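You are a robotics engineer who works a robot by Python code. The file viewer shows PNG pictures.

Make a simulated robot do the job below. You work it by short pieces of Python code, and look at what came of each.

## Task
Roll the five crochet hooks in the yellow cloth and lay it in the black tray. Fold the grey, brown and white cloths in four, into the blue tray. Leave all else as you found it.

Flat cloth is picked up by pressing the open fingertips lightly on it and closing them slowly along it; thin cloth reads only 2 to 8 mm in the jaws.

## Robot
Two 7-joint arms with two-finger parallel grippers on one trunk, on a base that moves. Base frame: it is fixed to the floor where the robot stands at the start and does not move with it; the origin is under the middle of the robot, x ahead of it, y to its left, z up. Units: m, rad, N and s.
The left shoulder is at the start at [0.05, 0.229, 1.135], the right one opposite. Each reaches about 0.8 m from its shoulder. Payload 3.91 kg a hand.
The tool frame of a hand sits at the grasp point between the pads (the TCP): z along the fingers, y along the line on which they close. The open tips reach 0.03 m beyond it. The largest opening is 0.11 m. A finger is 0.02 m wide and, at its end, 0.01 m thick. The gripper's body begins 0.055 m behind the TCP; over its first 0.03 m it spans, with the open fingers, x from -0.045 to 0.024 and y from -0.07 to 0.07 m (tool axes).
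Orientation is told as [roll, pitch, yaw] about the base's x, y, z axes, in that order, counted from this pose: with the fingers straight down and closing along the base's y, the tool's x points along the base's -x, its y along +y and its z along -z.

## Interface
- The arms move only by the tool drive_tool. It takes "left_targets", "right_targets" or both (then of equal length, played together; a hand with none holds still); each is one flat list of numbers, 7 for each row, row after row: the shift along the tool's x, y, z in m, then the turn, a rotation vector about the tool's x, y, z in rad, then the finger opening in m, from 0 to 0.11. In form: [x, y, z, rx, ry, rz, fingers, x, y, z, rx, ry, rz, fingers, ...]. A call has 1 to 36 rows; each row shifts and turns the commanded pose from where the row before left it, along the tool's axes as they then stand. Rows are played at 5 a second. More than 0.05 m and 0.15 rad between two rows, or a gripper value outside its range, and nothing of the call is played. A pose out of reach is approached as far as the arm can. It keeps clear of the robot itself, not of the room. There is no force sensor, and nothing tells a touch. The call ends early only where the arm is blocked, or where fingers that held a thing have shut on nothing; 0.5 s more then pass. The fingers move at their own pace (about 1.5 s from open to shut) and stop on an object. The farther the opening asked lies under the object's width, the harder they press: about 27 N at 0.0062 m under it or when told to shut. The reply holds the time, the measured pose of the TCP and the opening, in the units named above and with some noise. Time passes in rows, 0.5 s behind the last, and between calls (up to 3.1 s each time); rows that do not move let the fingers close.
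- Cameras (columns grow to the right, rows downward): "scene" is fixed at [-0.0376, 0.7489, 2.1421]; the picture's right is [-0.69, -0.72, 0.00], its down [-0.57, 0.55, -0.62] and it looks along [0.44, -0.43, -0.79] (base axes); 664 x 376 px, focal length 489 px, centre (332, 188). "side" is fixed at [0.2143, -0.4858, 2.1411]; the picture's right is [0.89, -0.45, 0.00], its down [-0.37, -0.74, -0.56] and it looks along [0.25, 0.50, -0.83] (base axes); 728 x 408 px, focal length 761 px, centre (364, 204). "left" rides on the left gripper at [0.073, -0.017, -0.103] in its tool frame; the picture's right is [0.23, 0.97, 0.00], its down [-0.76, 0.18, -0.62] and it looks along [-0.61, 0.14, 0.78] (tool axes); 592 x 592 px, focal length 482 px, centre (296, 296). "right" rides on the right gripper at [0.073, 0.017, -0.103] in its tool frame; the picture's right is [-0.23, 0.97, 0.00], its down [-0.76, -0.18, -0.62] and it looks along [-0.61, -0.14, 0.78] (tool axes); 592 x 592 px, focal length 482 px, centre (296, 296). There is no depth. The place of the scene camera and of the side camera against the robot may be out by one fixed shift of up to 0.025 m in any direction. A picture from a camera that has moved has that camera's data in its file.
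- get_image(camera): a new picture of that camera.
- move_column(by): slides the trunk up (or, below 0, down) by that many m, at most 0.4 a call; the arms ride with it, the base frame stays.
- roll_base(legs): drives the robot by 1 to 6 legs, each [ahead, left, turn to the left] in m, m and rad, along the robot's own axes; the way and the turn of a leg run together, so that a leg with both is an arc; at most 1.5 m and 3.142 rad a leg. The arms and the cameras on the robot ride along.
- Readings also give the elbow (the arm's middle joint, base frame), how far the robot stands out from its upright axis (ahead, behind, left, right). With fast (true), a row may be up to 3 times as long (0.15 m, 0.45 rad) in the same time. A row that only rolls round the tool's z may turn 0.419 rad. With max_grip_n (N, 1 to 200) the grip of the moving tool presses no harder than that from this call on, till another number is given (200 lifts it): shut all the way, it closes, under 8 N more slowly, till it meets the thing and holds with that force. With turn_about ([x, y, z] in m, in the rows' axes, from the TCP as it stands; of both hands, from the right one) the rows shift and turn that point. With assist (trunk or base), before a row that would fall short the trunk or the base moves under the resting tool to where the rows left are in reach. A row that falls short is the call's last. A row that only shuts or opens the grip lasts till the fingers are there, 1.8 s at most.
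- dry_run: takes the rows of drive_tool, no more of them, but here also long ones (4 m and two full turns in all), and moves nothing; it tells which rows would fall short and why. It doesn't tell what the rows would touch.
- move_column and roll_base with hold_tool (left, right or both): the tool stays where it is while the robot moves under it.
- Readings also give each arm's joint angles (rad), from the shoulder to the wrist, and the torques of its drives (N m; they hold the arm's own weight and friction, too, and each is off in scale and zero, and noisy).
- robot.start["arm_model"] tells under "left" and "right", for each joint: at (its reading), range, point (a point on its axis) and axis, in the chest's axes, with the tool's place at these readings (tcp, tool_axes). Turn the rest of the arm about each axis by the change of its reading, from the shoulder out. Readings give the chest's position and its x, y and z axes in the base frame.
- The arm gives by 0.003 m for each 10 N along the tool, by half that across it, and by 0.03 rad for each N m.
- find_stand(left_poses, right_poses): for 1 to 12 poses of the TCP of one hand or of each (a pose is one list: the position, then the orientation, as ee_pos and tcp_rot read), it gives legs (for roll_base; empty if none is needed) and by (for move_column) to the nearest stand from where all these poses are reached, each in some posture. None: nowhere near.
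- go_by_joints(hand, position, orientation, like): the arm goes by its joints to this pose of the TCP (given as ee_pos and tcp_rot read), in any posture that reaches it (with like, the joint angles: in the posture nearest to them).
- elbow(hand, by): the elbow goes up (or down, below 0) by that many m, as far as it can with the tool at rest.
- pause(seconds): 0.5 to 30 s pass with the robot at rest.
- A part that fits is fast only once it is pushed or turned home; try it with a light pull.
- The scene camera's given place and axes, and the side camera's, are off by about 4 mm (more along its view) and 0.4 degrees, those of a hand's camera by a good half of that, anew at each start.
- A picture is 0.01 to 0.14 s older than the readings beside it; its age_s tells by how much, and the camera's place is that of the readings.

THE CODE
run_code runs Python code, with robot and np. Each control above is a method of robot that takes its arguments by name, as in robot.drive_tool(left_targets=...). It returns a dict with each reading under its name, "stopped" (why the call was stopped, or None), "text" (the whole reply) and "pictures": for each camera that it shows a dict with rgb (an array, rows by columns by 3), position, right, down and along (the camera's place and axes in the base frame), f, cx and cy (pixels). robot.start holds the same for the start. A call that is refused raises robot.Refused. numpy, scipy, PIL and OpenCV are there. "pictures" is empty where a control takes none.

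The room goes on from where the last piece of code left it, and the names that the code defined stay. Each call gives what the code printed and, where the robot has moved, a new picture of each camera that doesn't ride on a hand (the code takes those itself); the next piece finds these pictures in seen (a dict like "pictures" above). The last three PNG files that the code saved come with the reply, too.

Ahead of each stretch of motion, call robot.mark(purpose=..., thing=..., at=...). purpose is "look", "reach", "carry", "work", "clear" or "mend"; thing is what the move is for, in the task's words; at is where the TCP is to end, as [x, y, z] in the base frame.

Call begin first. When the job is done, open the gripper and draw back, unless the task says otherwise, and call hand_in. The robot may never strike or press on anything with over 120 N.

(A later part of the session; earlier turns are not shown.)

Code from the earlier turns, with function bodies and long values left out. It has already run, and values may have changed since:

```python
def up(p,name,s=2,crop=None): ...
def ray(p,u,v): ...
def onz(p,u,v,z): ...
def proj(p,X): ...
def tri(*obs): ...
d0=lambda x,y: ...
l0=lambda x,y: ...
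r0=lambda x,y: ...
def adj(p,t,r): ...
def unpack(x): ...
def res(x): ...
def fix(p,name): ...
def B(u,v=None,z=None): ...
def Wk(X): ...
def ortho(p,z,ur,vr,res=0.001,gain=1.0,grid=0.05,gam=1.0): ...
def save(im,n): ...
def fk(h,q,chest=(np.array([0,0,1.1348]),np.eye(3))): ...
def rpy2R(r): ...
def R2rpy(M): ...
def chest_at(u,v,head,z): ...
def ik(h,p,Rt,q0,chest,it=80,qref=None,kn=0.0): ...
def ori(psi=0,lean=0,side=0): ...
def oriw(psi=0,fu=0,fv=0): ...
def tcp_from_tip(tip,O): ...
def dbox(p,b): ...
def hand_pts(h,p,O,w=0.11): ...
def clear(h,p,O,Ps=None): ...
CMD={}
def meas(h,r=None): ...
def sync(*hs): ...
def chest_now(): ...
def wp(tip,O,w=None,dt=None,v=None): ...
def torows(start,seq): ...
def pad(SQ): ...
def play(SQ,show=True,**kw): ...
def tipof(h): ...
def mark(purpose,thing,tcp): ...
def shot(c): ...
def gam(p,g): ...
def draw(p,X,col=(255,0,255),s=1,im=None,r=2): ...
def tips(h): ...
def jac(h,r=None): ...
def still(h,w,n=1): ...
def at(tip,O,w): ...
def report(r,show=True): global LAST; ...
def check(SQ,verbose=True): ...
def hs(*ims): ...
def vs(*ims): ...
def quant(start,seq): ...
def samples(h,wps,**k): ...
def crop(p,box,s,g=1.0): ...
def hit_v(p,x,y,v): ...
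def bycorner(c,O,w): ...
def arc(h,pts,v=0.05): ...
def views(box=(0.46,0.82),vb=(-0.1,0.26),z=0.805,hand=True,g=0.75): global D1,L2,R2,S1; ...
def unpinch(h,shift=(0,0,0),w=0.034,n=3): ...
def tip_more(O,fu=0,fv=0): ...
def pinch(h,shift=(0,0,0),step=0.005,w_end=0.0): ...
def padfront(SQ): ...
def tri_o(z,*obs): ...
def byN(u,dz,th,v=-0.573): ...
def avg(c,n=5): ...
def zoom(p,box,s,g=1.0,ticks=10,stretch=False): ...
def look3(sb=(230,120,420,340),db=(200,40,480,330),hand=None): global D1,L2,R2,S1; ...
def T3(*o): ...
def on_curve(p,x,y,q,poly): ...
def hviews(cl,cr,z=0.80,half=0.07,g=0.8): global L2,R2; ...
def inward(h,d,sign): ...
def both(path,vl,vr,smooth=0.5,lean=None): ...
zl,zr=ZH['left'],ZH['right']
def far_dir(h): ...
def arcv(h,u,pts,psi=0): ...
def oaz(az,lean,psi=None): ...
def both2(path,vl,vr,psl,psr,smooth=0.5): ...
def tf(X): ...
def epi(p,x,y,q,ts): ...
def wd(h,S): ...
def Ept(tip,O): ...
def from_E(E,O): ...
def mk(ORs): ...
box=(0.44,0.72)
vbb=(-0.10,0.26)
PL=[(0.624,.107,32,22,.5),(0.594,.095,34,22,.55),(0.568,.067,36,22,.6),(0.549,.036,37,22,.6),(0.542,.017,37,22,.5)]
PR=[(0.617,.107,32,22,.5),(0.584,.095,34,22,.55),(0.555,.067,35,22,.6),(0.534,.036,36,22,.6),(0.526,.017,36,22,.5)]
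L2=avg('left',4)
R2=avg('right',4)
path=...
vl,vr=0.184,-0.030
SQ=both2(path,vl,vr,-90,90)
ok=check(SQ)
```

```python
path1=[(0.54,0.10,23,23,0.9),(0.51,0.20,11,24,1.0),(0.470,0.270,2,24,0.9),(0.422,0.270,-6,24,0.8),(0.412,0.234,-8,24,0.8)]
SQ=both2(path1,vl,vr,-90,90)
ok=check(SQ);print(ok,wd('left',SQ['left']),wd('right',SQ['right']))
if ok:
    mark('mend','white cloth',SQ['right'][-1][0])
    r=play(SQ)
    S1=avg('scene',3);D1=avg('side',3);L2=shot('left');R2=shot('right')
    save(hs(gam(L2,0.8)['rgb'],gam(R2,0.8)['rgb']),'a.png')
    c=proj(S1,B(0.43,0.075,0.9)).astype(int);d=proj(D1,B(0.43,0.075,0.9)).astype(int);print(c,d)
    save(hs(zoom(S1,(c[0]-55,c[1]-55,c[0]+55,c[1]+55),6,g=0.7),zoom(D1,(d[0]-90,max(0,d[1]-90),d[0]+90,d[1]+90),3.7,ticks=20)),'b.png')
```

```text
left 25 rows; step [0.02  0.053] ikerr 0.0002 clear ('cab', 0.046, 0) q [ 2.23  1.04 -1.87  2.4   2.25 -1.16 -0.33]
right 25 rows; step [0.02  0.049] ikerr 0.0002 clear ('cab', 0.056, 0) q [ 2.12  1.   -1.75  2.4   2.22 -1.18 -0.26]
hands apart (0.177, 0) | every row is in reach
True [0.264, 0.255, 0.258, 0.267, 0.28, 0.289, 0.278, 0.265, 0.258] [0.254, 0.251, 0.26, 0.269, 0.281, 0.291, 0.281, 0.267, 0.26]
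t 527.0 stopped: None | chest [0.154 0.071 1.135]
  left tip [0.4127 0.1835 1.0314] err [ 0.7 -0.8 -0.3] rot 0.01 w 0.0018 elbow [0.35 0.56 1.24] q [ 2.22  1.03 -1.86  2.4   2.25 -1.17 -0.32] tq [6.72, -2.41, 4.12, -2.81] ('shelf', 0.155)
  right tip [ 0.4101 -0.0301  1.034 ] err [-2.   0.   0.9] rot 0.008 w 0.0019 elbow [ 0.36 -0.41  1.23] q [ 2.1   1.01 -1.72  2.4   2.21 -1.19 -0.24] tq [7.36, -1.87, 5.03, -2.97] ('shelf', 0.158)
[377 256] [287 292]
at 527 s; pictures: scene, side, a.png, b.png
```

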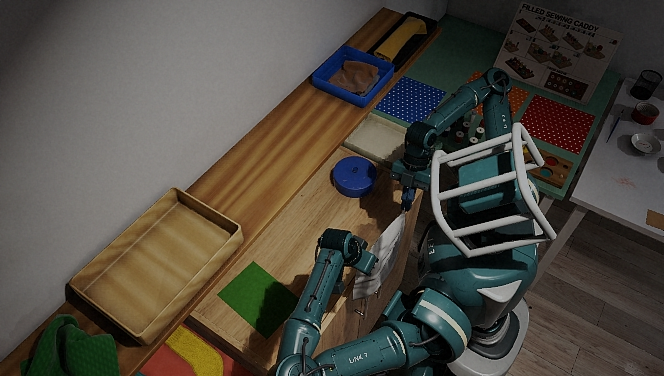

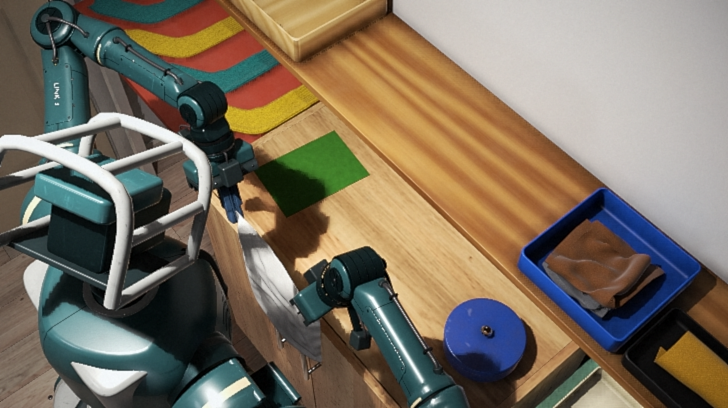

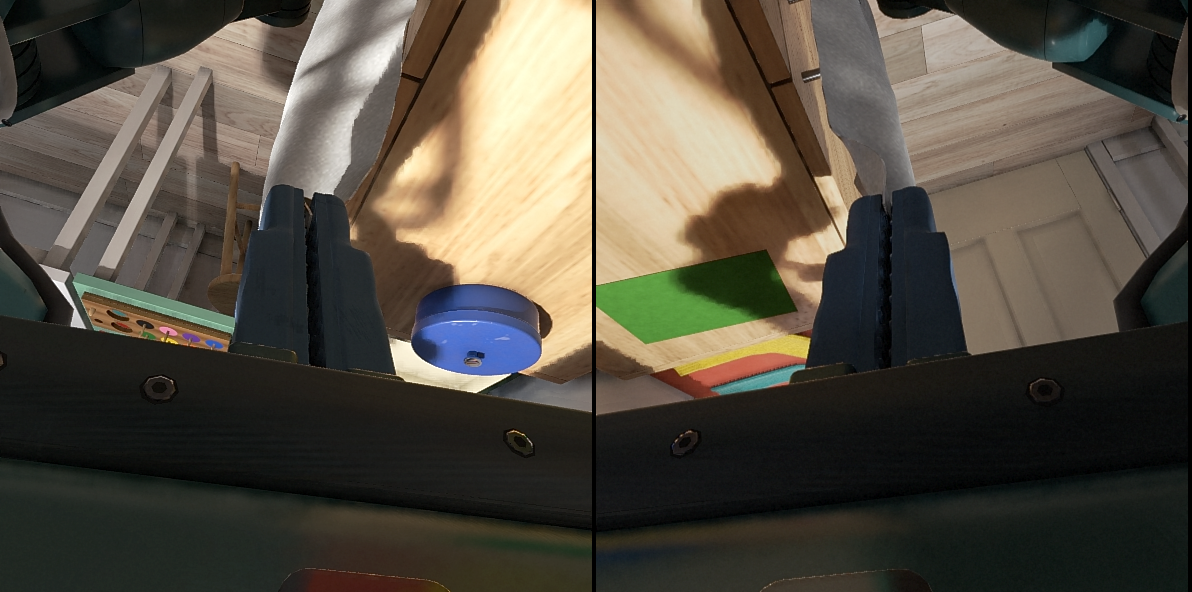

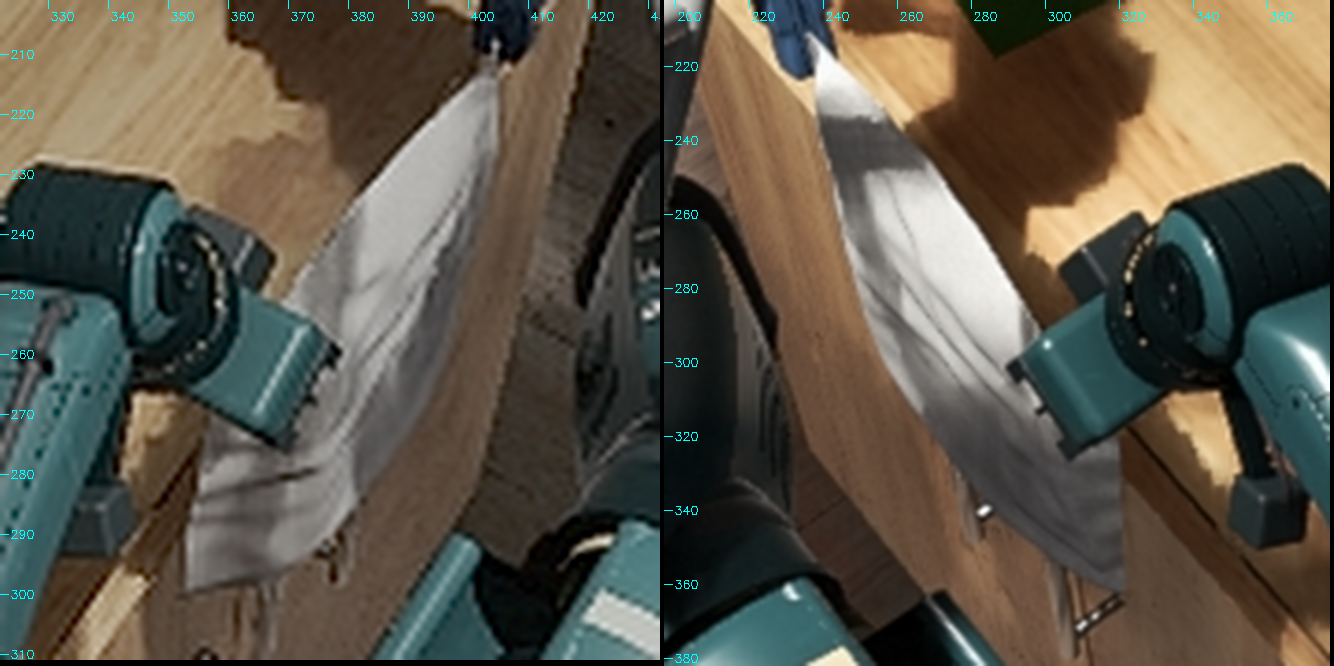

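```python
for z in (0.78,0.79,0.80): print(z,Wk(onz(S1,353,300,z)).round(3),Wk(onz(D1,321,362,z)).round(3))
path2=[(0.422,0.214,-6,24,0.5),(0.465,0.210,1,24,0.7),(0.515,0.208,10,24,0.7),(0.555,0.198,17,24,0.6),(0.594,0.172,24,23,0.7),(0.641,0.112,30,22,1.1)]
SQ=both2(path2,vl,vr,-90,90)
ok=check(SQ);print(ok,wd('left',SQ['left']),wd('right',SQ['right']))
if ok:
    mark('work','white cloth',SQ['right'][-1][0])
    r=play(SQ)
    S1=avg('scene');D1=avg('side');L2=shot('left');R2=shot('right')
    save(hs(ortho(S1,0.80,box,vbb,0.0006,gam=0.7),ortho(D1,0.80,box,vbb,0.0006,gam=0.95)),'a.png')
    save(hs(gam(L2,0.9)['rgb'],gam(R2,0.9)['rgb']),'b.png')
```

```text
0.78 [0.443 0.18  0.78 ] [ 0.421 -0.028  0.78 ]
0.79 [0.441 0.184 0.79 ] [ 0.418 -0.031  0.79 ]
0.8 [0.438 0.188 0.8  ] [ 0.416 -0.035  0.8  ]
left 24 rows; step [0.014 0.044] ikerr 0.0002 clear ('shelf', 0.038, 18) q [ 1.88  0.84 -2.11  2.11  1.06 -0.71 -0.04]
right 24 rows; step [0.014 0.044] ikerr 0.0002 clear ('shelf', 0.038, 18) q [ 1.78  0.83 -1.99  2.1   1.05 -0.79 -0.05]
hands apart (0.178, 23) | every row is in reach
True [0.257, 0.256, 0.268, 0.28, 0.292, 0.301, 0.313, 0.33] [0.259, 0.258, 0.27, 0.282, 0.293, 0.303, 0.315, 0.331]
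t 532.5 stopped: None | chest [0.154 0.071 1.135]
  left tip [0.6419 0.1841 0.9094] err [ 0.9  0.  -0.3] rot 0.007 w 0.0018 elbow [0.42 0.52 1.19] q [ 1.88  0.83 -2.11  2.1   1.07 -0.72 -0.05] tq [11.31, -1.24, 6.15, -0.08] ('shelf', 0.043)
  right tip [ 0.6397 -0.0291  0.9125] err [-1.2  0.8  1.3] rot 0.008 w 0.0019 elbow [ 0.42 -0.37  1.18] q [ 1.79  0.83 -1.99  2.11  1.06 -0.78 -0.05] tq [10.86, -1.01, 6.5, -1.24] ('shelf', 0.042)
at 533 s; pictures: scene, side, a.png, b.png
```

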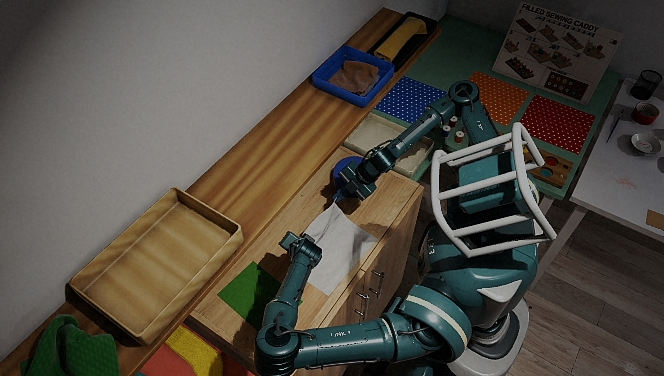

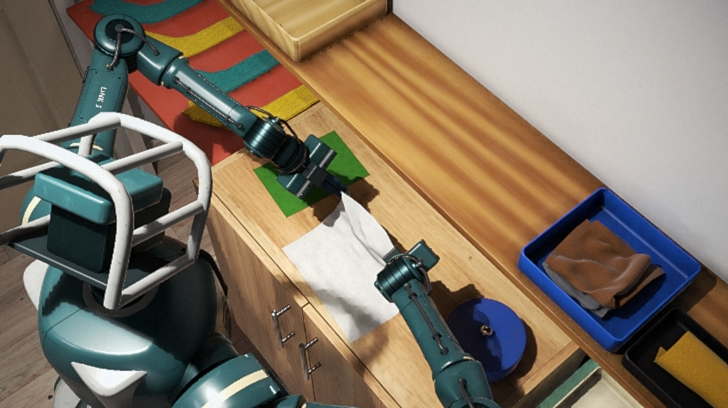

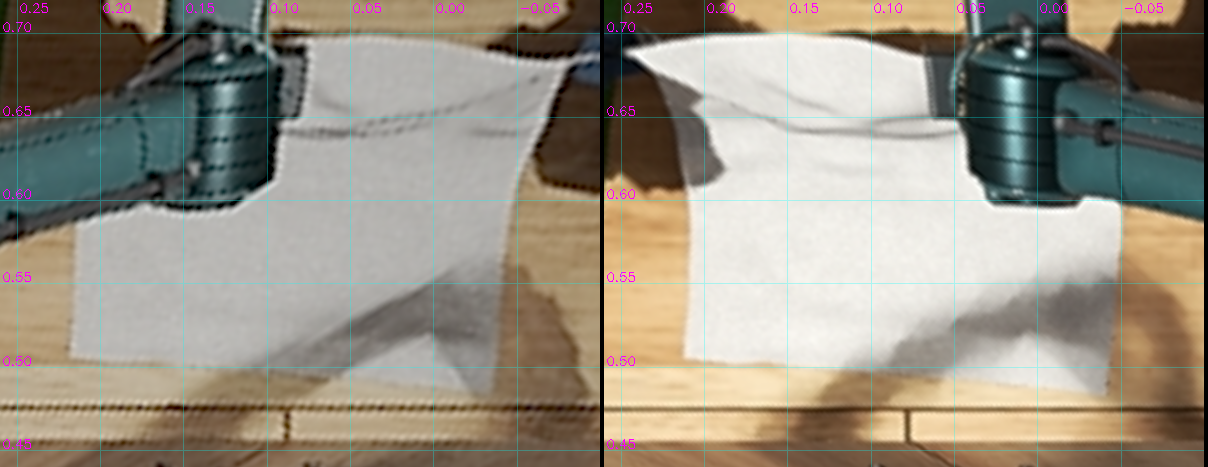

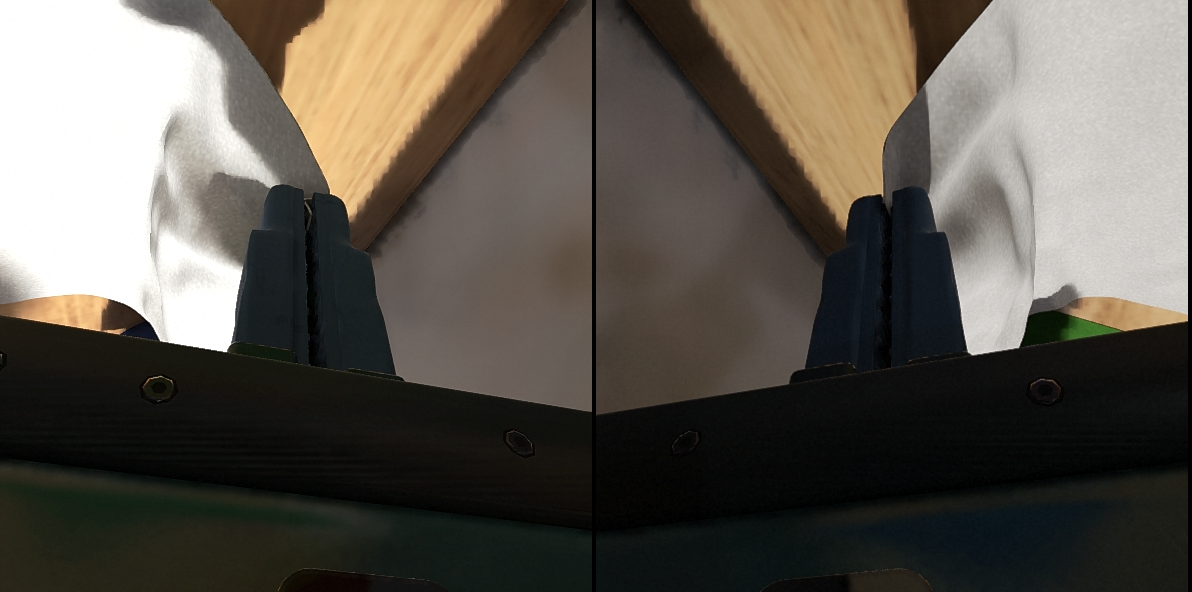

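```python
PL=[(0.618,0.186,.107,31,22,.5),(0.584,0.188,.095,32,22,.55),(0.555,0.191,.067,33,22,.6),(0.535,0.193,.036,34,22,.6),(0.526,0.194,.017,34,22,.5)]
PR=[(0.608,-0.028,.107,30,22,.5),(0.568,-0.026,.095,30,22,.55),(0.536,-0.023,.067,29,22,.6),(0.515,-0.021,.036,29,22,.6),(0.506,-0.020,.016,30,22,.5)]
SQ={'left':samples('left',[wp((u,v,zl+dz),oriw(-90-2*min(i,2),fu,-le),dt=dt) for i,(u,v,dz,fu,le,dt) in enumerate(PL)],smooth=0.5),
    'right':samples('right',[wp((u,v,zr+dz),oriw(90-2*min(i,2),fu,le),dt=dt) for i,(u,v,dz,fu,le,dt) in enumerate(PR)],smooth=0.5)}
ok=check(SQ);print(ok,wd('left',SQ['left']),wd('right',SQ['right']))
if ok:
    mark('work','white cloth',SQ['right'][-1][0])
    r=play(SQ)
    S1=avg('scene',3);D1=avg('side',3);L2=shot('left');R2=shot('right')
    save(hs(ortho(S1,0.803,box,vbb,0.0006,gam=0.7),ortho(D1,0.803,box,vbb,0.0006,gam=0.95)),'a.png')
    save(hs(gam(L2,0.8)['rgb'],gam(R2,0.8)['rgb'])[:400],'b.png')
```

```text
left 17 rows; step [0.013 0.014] ikerr 0.0001 clear ('shelf', 0.045, 0) q [ 1.48  0.96 -2.18  2.41  0.23 -0.91  0.34]
right 17 rows; step [0.014 0.013] ikerr 0.0002 clear ('shelf', 0.044, 0) q [ 1.41  0.86 -2.07  2.43  0.34 -1.02  0.47]
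hands apart (0.178, 16) | every row is in reach
True [0.333, 0.309, 0.277, 0.258, 0.252, 0.255] [0.334, 0.304, 0.27, 0.253, 0.248, 0.249]
t 536.4 stopped: None | chest [0.154 0.071 1.135]
  left tip [0.5272 0.1952 0.8139] err [ 1.1  1.  -0.9] rot 0.008 w 0.0018 elbow [0.39 0.54 1.11] q [ 1.5   0.96 -2.2   2.41  0.22 -0.92  0.35] tq [8.75, 0.75, 4.35, 2.98] ('cab', 0.051)
  right tip [ 0.5048 -0.019   0.8171] err [-1.1  1.   1.9] rot 0.003 w 0.0019 elbow [ 0.42 -0.38  1.09] q [ 1.42  0.86 -2.07  2.44  0.35 -1.02  0.47] tq [8.69, -0.17, 5.1, 1.56] ('cab', 0.072)
at 536 s; pictures: scene, side, a.png, b.png
```

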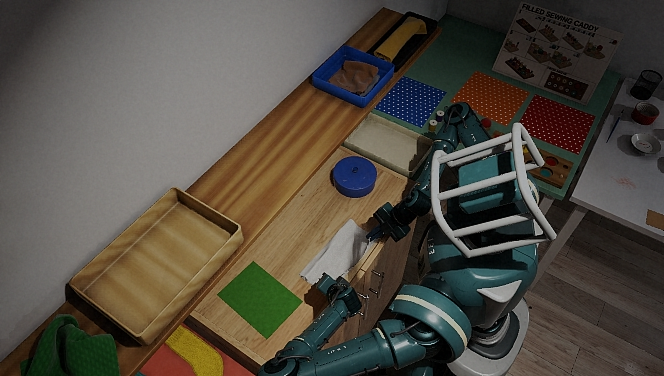

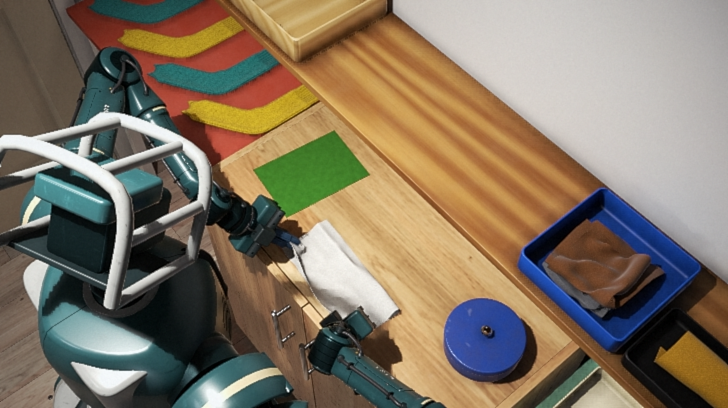

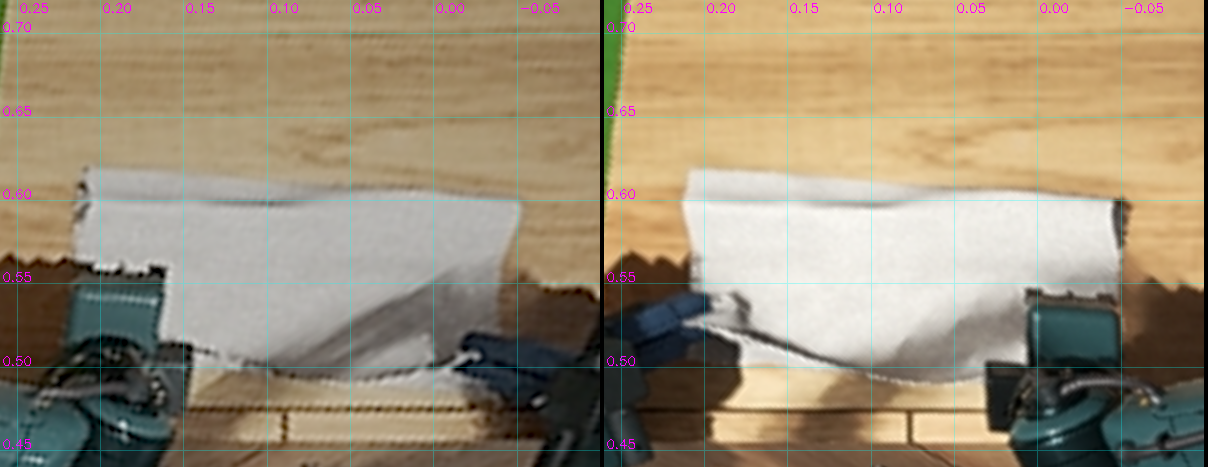

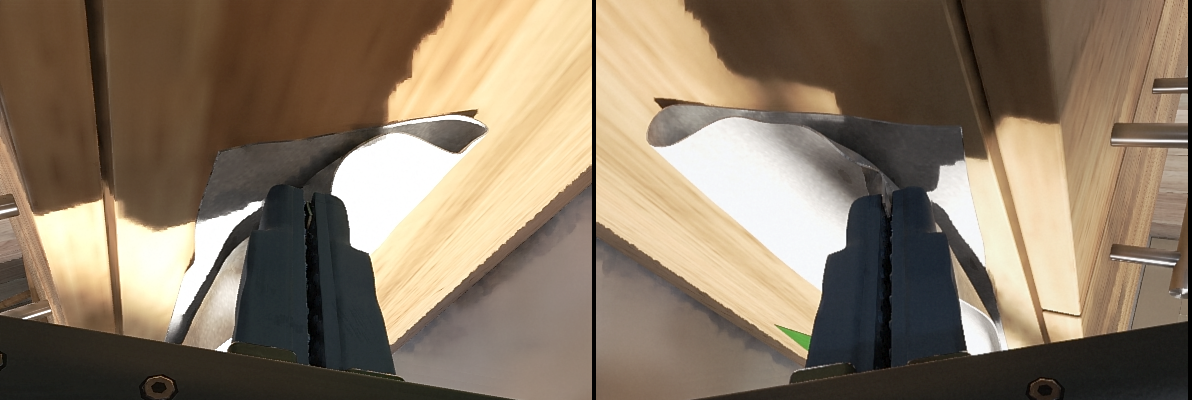

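```python
tl=tipof('left');tr=tipof('right');Ol=CMD['left'][1];Or=CMD['right'][1]
yl=Ol[:,1]*np.sign(Ol[0,1]);yr=Or[:,1]*np.sign(Or[0,1])
tl1=tl+0.007*yl;tr1=tr+0.007*yr
WL=[wp(tl1,Ol,0.016,dt=0.5),wp(tl1+np.array([-0.024,0.003,0.002]),Ol,0.016,dt=0.6),
    wp(tl1+np.array([-0.03,0.006,0.04]),oriw(-90,25,-20),0.02,dt=0.5),
    wp((0.515,0.13,zl+0.085),oriw(-55,12,-12),0.034,dt=1.1),
    wp((0.54,0.01,zl+0.075),oriw(-15,2,-2),0.034,dt=1.3),
    wp((0.543,-0.035,zl+0.05),oriw(-5,0,2.5),0.034,dt=0.7)]
WR=[wp(tr1,Or,0.016,dt=0.5),wp(tr1+np.array([-0.024,-0.003,0.002]),oriw(86,27,22),0.016,dt=0.6),
    wp(tr1+np.array([-0.026,-0.012,0.04]),oriw(86,18,21),0.02,dt=0.5),
    wp((0.505,-0.13,zr+0.10),oriw(86,5,18),0.05,dt=1.1),
    wp((0.53,-0.21,zr+0.105),oriw(86,0,15),0.05,dt=0.9)]
SQ={'left':samples('left',WL,smooth=0.3),'right':samples('right',WR,smooth=0.3)}
ok=check(SQ);print(ok,wd('left',SQ['left']),wd('right',SQ['right']))
```

```text
left 25 rows; step [0.02  0.122] ikerr 0.0089 clear ('cab', 0.052, 0) q [ 1.6  -0.11 -1.82  1.42  1.63 -1.37  1.44]
right 25 rows; step [0.019 0.06 ] ikerr 0.0001 clear ('cab', 0.07, 0) q [ 1.99  1.3  -2.1   2.08  1.81 -1.23 -0.81]
hands apart (0.079, 24) | every row is in reach
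True [0.255, 0.252, 0.232, 0.237, 0.276, 0.33, 0.395, 0.453, 0.488] [0.25, 0.249, 0.234, 0.24, 0.267, 0.302, 0.339]
at 536 s; pictures: scene, side
```

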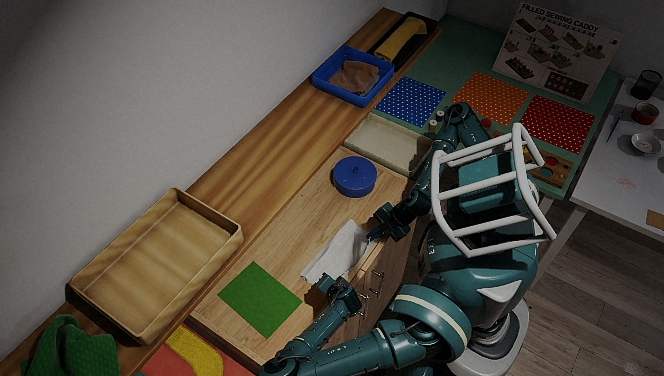

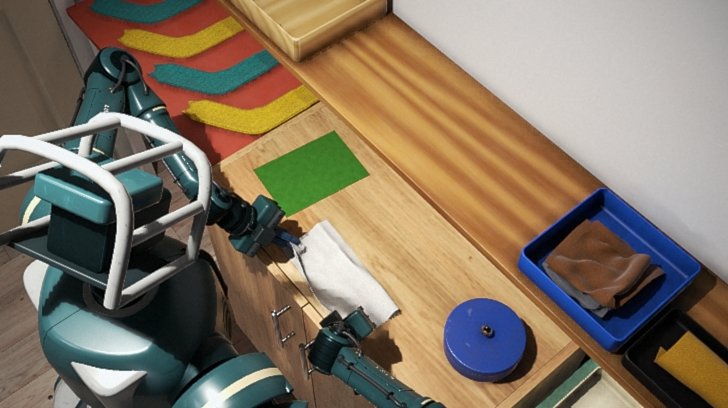

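```python
WL=[wp(tl1,Ol,0.016,dt=0.5),wp(tl1+np.array([-0.024,0.003,0.002]),oriw(-94,29,-22),0.016,dt=0.6),
    wp(tl1+np.array([-0.028,0.006,0.04]),oriw(-88,17,-20),0.02,dt=0.6),
    wp((0.52,0.13,zl+0.085),oriw(-55,6,-12),0.034,dt=1.1),
    wp((0.54,0.01,zl+0.075),oriw(-15,1,-2),0.034,dt=1.3),
    wp((0.543,-0.035,zl+0.05),oriw(-5,0,2.5),0.034,dt=0.7)]
WR[2]=wp(tr1+np.array([-0.026,-0.012,0.04]),oriw(86,15,21),0.02,dt=0.6)
SQ={'left':samples('left',WL,smooth=0.3),'right':samples('right',WR,smooth=0.3)}
ok=check(SQ);print(ok,wd('left',SQ['left']),wd('right',SQ['right']))
if ok:
    mark('reach','white cloth',SQ['left'][-1][0])
    r=play(SQ)
    S1=avg('scene',3);D1=avg('side',3);L2=avg('left',3);R2=avg('right',3)
    save(hs(ortho(S1,0.803,box,vbb,0.0006,gam=0.7),ortho(D1,0.803,box,vbb,0.0006,gam=0.95)),'a.png')
    save(hs(gam(L2,0.9)['rgb'],gam(R2,0.9)['rgb'])[:420],'b.png')
    save(hs(ortho(L2,0.802,(0.47,0.63),(-0.10,0.06),0.16/600,grid=0.01,gam=1.1),ortho(R2,0.803,(0.47,0.63),(-0.10,0.06),0.16/600,grid=0.01,gam=1.1)),'c.png')
```

```text
left 26 rows; step [0.019 0.113] ikerr 0.0002 clear ('cab', 0.052, 0) q [ 1.7  -0.14 -1.93  1.42  1.76 -1.26  1.42]
right 26 rows; step [0.019 0.07 ] ikerr 0.0001 clear ('cab', 0.07, 0) q [ 1.99  1.3  -2.1   2.08  1.81 -1.23 -0.81]
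hands apart (0.079, 25) | every row is in reach
True [0.255, 0.254, 0.243, 0.255, 0.29, 0.334, 0.385, 0.442, 0.483] [0.25, 0.248, 0.236, 0.247, 0.268, 0.301, 0.339]
t 541.8 stopped: None | chest [0.154 0.071 1.134]
  left tip [ 0.5447 -0.0345  0.8466] err [ 1.7  0.4 -1.2] rot 0.002 w 0.0336 elbow [0.51 0.24 1.16] q [ 1.67 -0.13 -1.9   1.42  1.72 -1.3   1.43] tq [12.6, 0.76, 5.83, -0.69] ('shelf', 0.067)
  right tip [ 0.5291 -0.2094  0.9054] err [-0.8  0.7  1.2] rot 0.004 w 0.0502 elbow [ 0.3  -0.45  1.16] q [ 1.97  1.31 -2.07  2.08  1.8  -1.25 -0.8 ] tq [8.16, -2.91, 6.38, -1.31] ('shelf', 0.076)
at 542 s; pictures: scene, side, a.png, b.png, c.png
```

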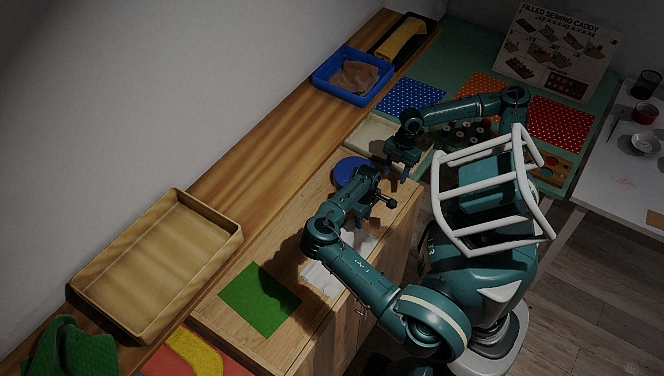

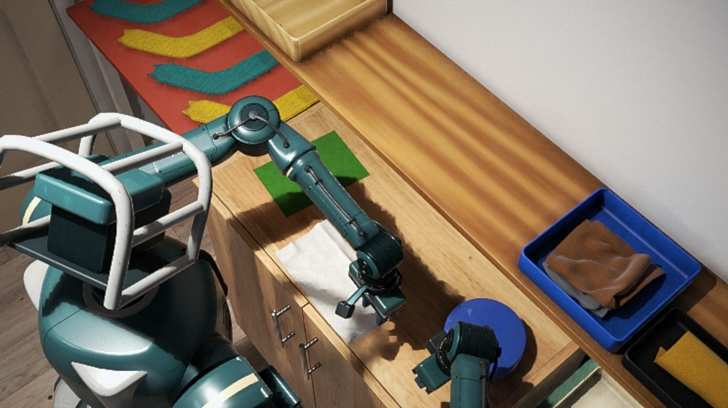

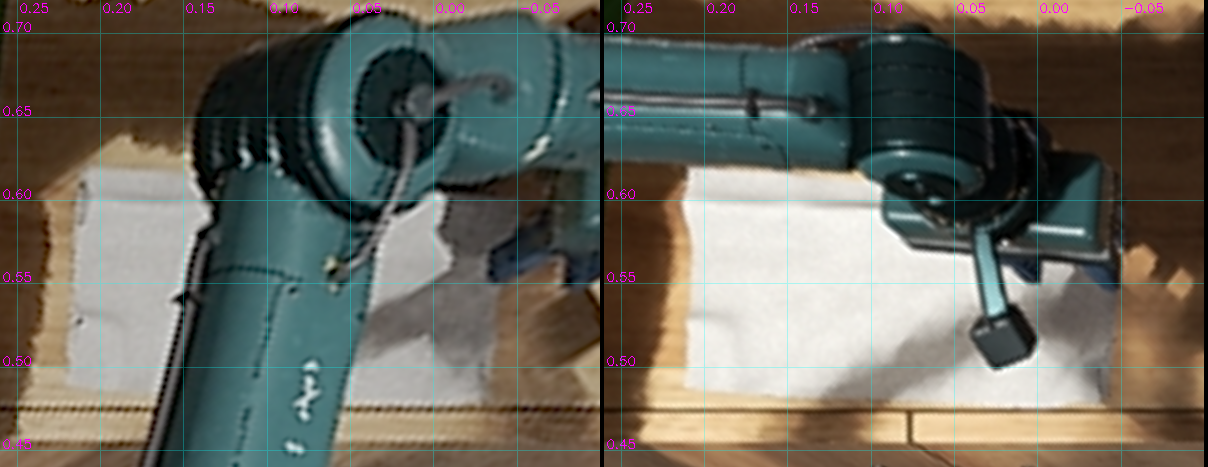

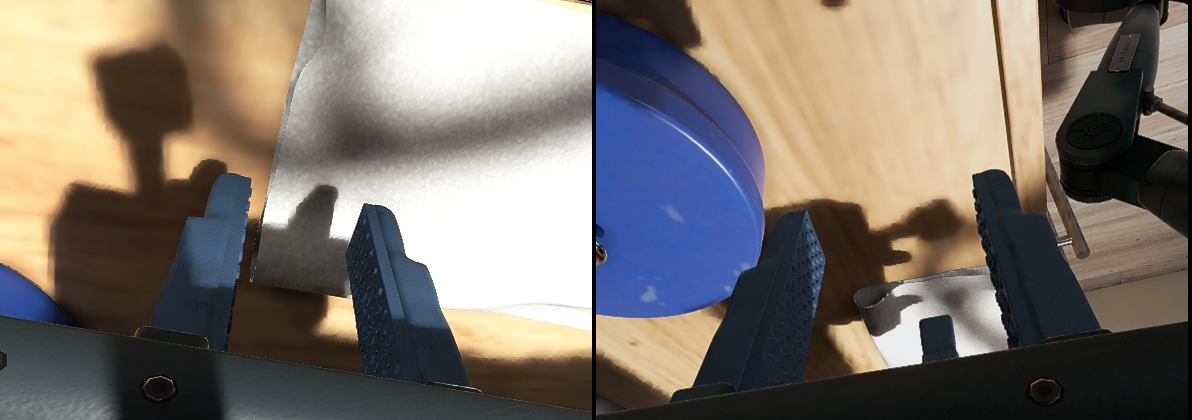

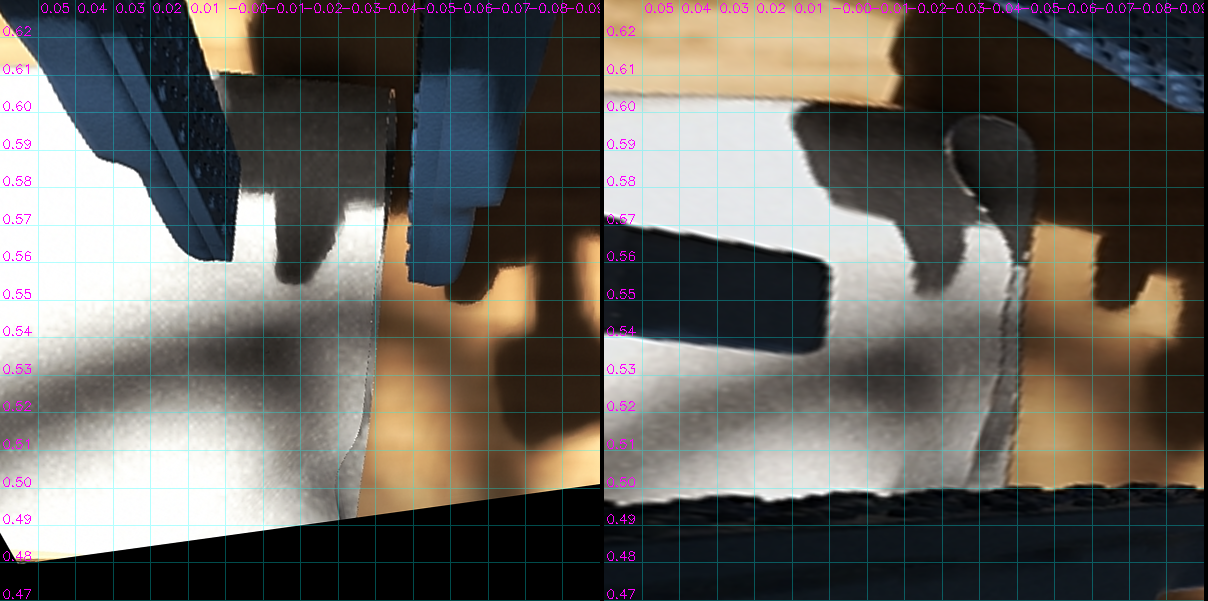

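```python
Og=oriw(-5,0,2.5)
SQ={'left':samples('left',[wp((0.5405,-0.0332,zl+0.012),Og,0.034,dt=0.6),wp((0.540,-0.033,zl+0.0002),Og,0.034,dt=0.6)],smooth=0.3)}
ok=check(SQ);print(ok)
if ok:
    mark('reach','white cloth',SQ['left'][-1][0])
    r=play(SQ)
    L2=avg('left',3);R2=avg('right',3)
    save(hs(zoom(L2,(150,80,450,330),2.4,g=0.9,ticks=20),zoom(R2,(230,220,420,380),3.7,g=0.8,ticks=20)),'b.png')
```

```text
left 8 rows; step [0.012 0.   ] ikerr 0.0002 clear ('tin', 0.047, 7) q [ 1.58 -0.15 -1.97  1.39  1.66 -1.22  1.44]
hands apart (0.079, 0) | every row is in reach
True
t 543.8 stopped: None | chest [0.154 0.071 1.138]
  left tip [ 0.5421 -0.0321  0.7983] err [2.  0.9 0.3] rot 0.005 w 0.0334 elbow [0.51 0.23 1.13] q [ 1.58 -0.16 -1.98  1.38  1.66 -1.21  1.43] tq [11.05, -0.2, 4.34, -0.48] ('tin', 0.047)
  right tip [ 0.529  -0.2093  0.9059] err [-1.   0.8  1.7] rot 0.004 w 0.0502 elbow [ 0.3  -0.45  1.17] q [ 1.96  1.3  -2.08  2.08  1.8  -1.24 -0.8 ] tq [7.58, -3.44, 6.14, -1.39] ('shelf', 0.076)
at 544 s; pictures: scene, side, b.png
```

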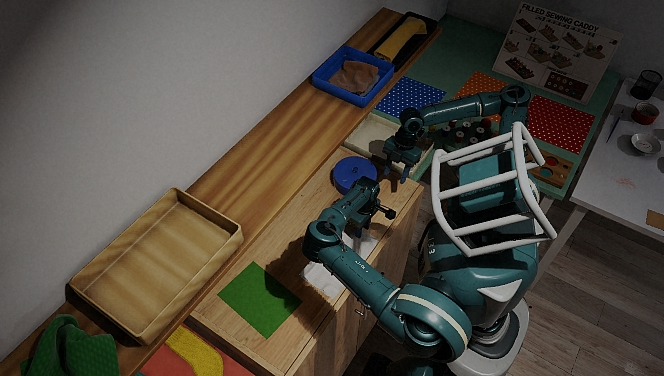

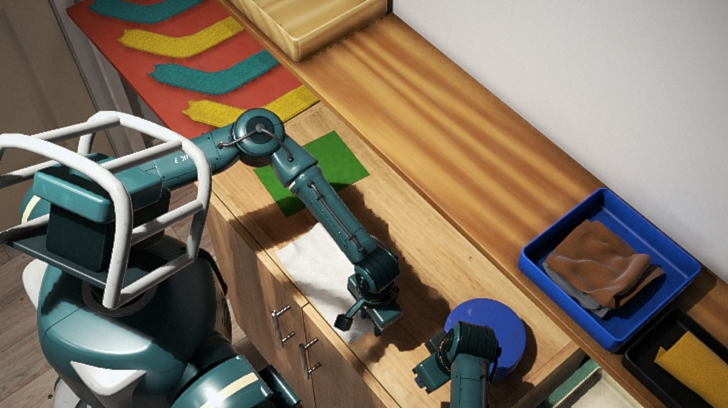

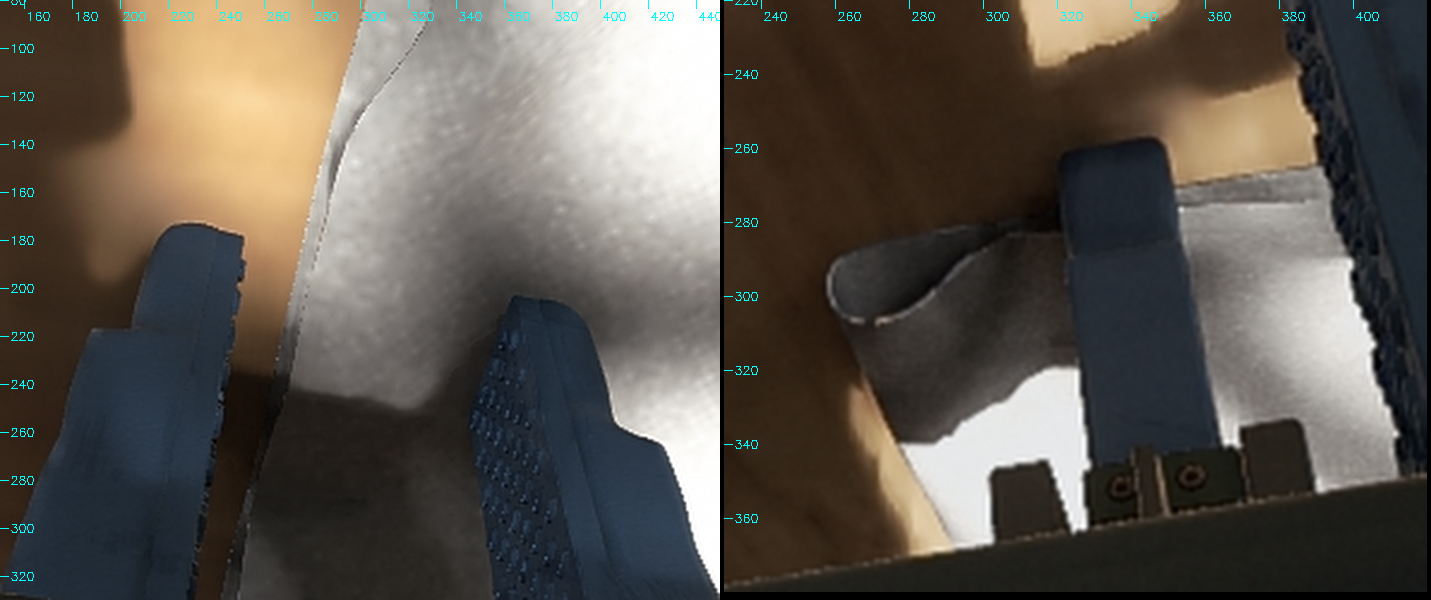

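```python
SQ={'left':pinch('left',(0.001,0.014,-0.0004))}
mark('work','white cloth',SQ['left'][-1][0])
r=play(SQ)
L2=avg('left',2);R2=avg('right',2)
save(hs(zoom(L2,(150,30,450,330),2.2,g=0.9,ticks=20),zoom(R2,(230,220,420,380),3.7,g=0.8,ticks=20)),'b.png')
```

```text
t 546.2 stopped: None | chest [0.154 0.071 1.137]
  left tip [ 0.5427 -0.0186  0.7988] err [1.5 0.4 1.2] rot 0.007 w 0.0037 elbow [0.51 0.25 1.14] q [ 1.59 -0.12 -1.98  1.44  1.64 -1.21  1.44] tq [11.05, -0.34, 4.26, -0.4] ('tin', 0.053)
  right tip [ 0.529  -0.2094  0.9058] err [-0.9  0.7  1.6] rot 0.004 w 0.0502 elbow [ 0.3  -0.45  1.17] q [ 1.96  1.3  -2.08  2.08  1.8  -1.24 -0.8 ] tq [8.24, -3.17, 6.48, -1.21] ('shelf', 0.076)
at 546 s; pictures: scene, side, b.png
```

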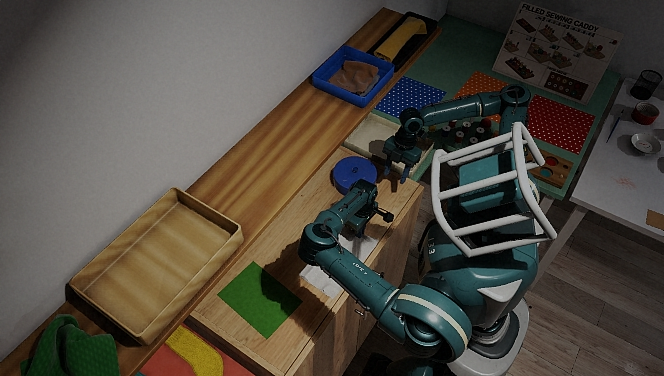

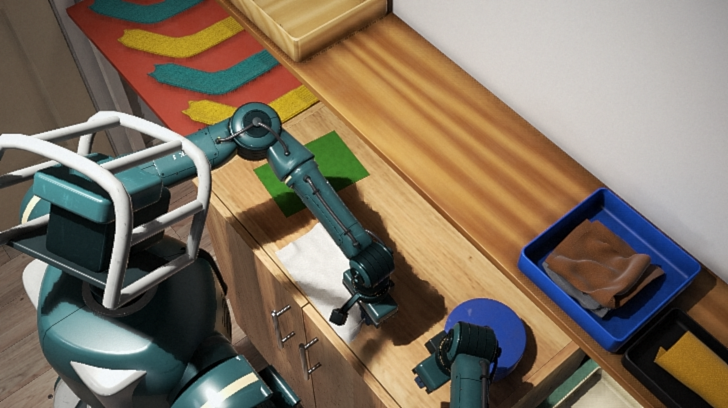

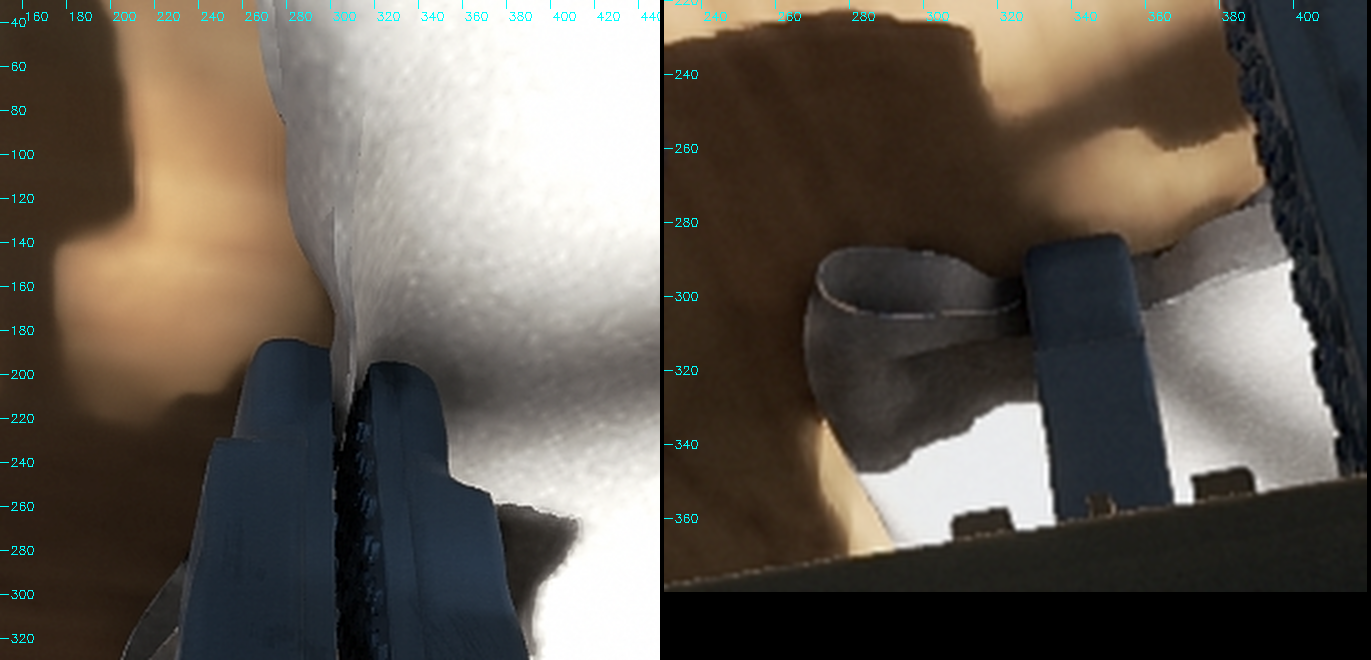

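```python
arc2=[(0.542,-0.011,.03,0,0.6),(0.544,0.018,.067,-4,0.6),(0.547,0.066,.089,-12,0.6),(0.551,0.117,.086,-22,0.6),(0.554,0.158,.061,-31,0.6),(0.556,0.180,.033,-38,0.55),(0.557,0.189,.015,-40,0.5)]
def a2(pts): return {'left':samples('left',[wp((u,v,zl+dz),oriw(-4.5,0,fv),dt=dt) for u,v,dz,fv,dt in pts],smooth=0.4)}
SQ=a2(arc2[:2])
ok=check(SQ)
if ok:
    mark('work','white cloth',tcp_from_tip(np.array([0.557,0.189,zl+0.015]),oriw(-4.5,0,-40)))
    r=play(SQ)
    L2=avg('left',2);R2=avg('right',2)
    save(hs(gam(L2,0.9)['rgb'][:420],zoom(R2,(230,220,420,380),3.7,g=0.8,ticks=20)),'b.png')
```

```text
left 8 rows; step [0.016 0.023] ikerr 0.0002 clear ('tin', 0.055, 0) q [ 1.71  0.12 -1.89  1.69  1.69 -1.19  1.45]
hands apart (0.11, 2) | every row is in reach
t 548.3 stopped: None | chest [0.154 0.071 1.135]
  left tip [0.5453 0.0185 0.8633] err [ 1.2  0.4 -1.5] rot 0.005 w 0.0037 elbow [0.51 0.32 1.18] q [ 1.72  0.12 -1.9   1.68  1.69 -1.18  1.44] tq [12.56, 0.4, 5.9, -0.67] ('shelf', 0.063)
  right tip [ 0.5293 -0.2093  0.9052] err [-0.7  0.8  1. ] rot 0.004 w 0.0502 elbow [ 0.3  -0.45  1.16] q [ 1.96  1.31 -2.08  2.08  1.8  -1.24 -0.8 ] tq [8.75, -2.89, 6.67, -1.07] ('shelf', 0.076)
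at 548 s; pictures: scene, side, b.png
```

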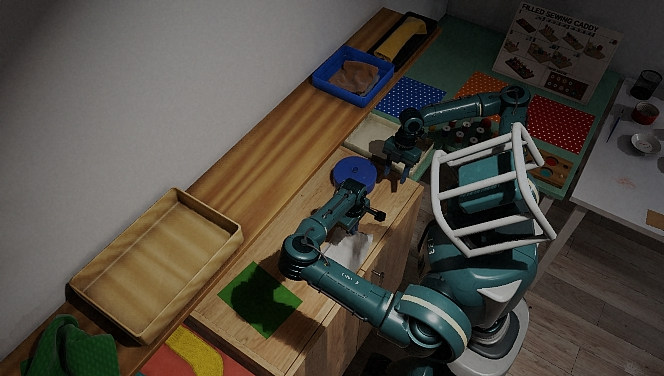

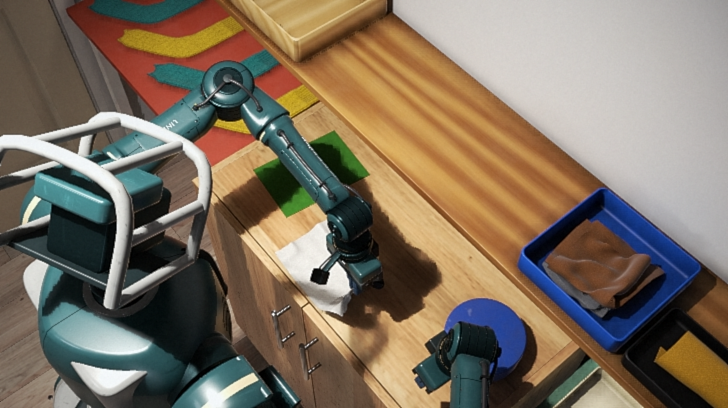

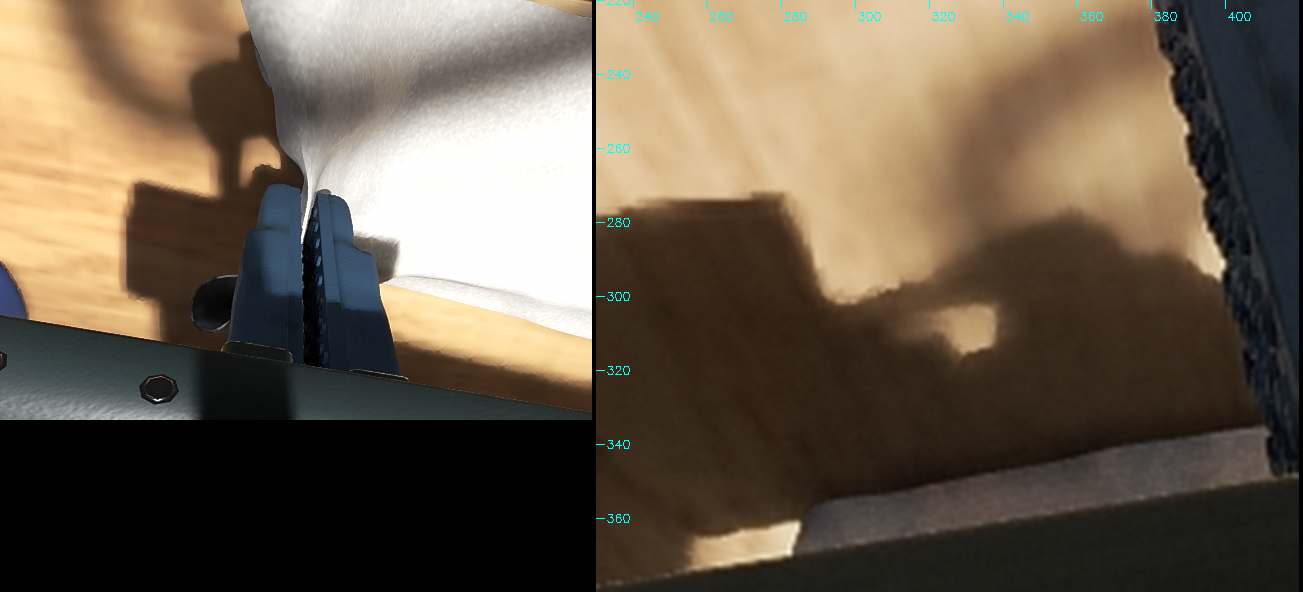

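```python
SQ=a2(arc2[2:])
SQ['right']=samples('right',[wp((0.545,-0.14,zr+0.10),oriw(86,0,13),0.05,dt=1.0),wp((0.575,-0.01,zr+0.075),oriw(86,-1,9),0.05,dt=1.6)],smooth=0.4,delay=0.2)
ok=check(SQ)
if ok:
    r=play(SQ)
    S1=avg('scene',3);D1=avg('side',3);L2=avg('left',2);R2=avg('right',2)
    save(hs(ortho(S1,0.805,(0.45,0.67),(0.02,0.26),0.0004,gam=0.7),ortho(D1,0.805,(0.45,0.67),(0.02,0.26),0.0004,gam=1.1)),'a.png')
    save(hs(gam(L2,0.9)['rgb'],gam(R2,0.9)['rgb'])[:420],'b.png')
```

```text
left 17 rows; step [0.018 0.055] ikerr 0.0002 clear ('cab', 0.039, 16) q [ 1.37  1.   -1.83  1.9   1.91 -0.69  0.52]
right 17 rows; step [0.017 0.009] ikerr 0.0001 clear ('shelf', 0.028, 15) q [ 1.82  0.56 -2.01  1.87  1.76 -1.07 -0.28]
hands apart (0.151, 0) | every row is in reach
t 552.1 stopped: None | chest [0.154 0.071 1.136]
  left tip [0.5583 0.1902 0.8121] err [ 1.2  1.  -0.5] rot 0.012 w 0.0035 elbow [0.38 0.55 1.09] q [ 1.35  1.   -1.81  1.9   1.89 -0.7   0.54] tq [9.94, 1.6, 5.98, 1.47] ('cab', 0.04)
  right tip [ 0.5737 -0.0084  0.8759] err [-1.3  1.8  1.8] rot 0.006 w 0.0502 elbow [ 0.47 -0.31  1.19] q [ 1.81  0.55 -2.    1.87  1.75 -1.09 -0.27] tq [12.86, -0.74, 6.57, -1.44] ('shelf', 0.029)
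at 552 s; pictures: scene, side, a.png, b.png
```

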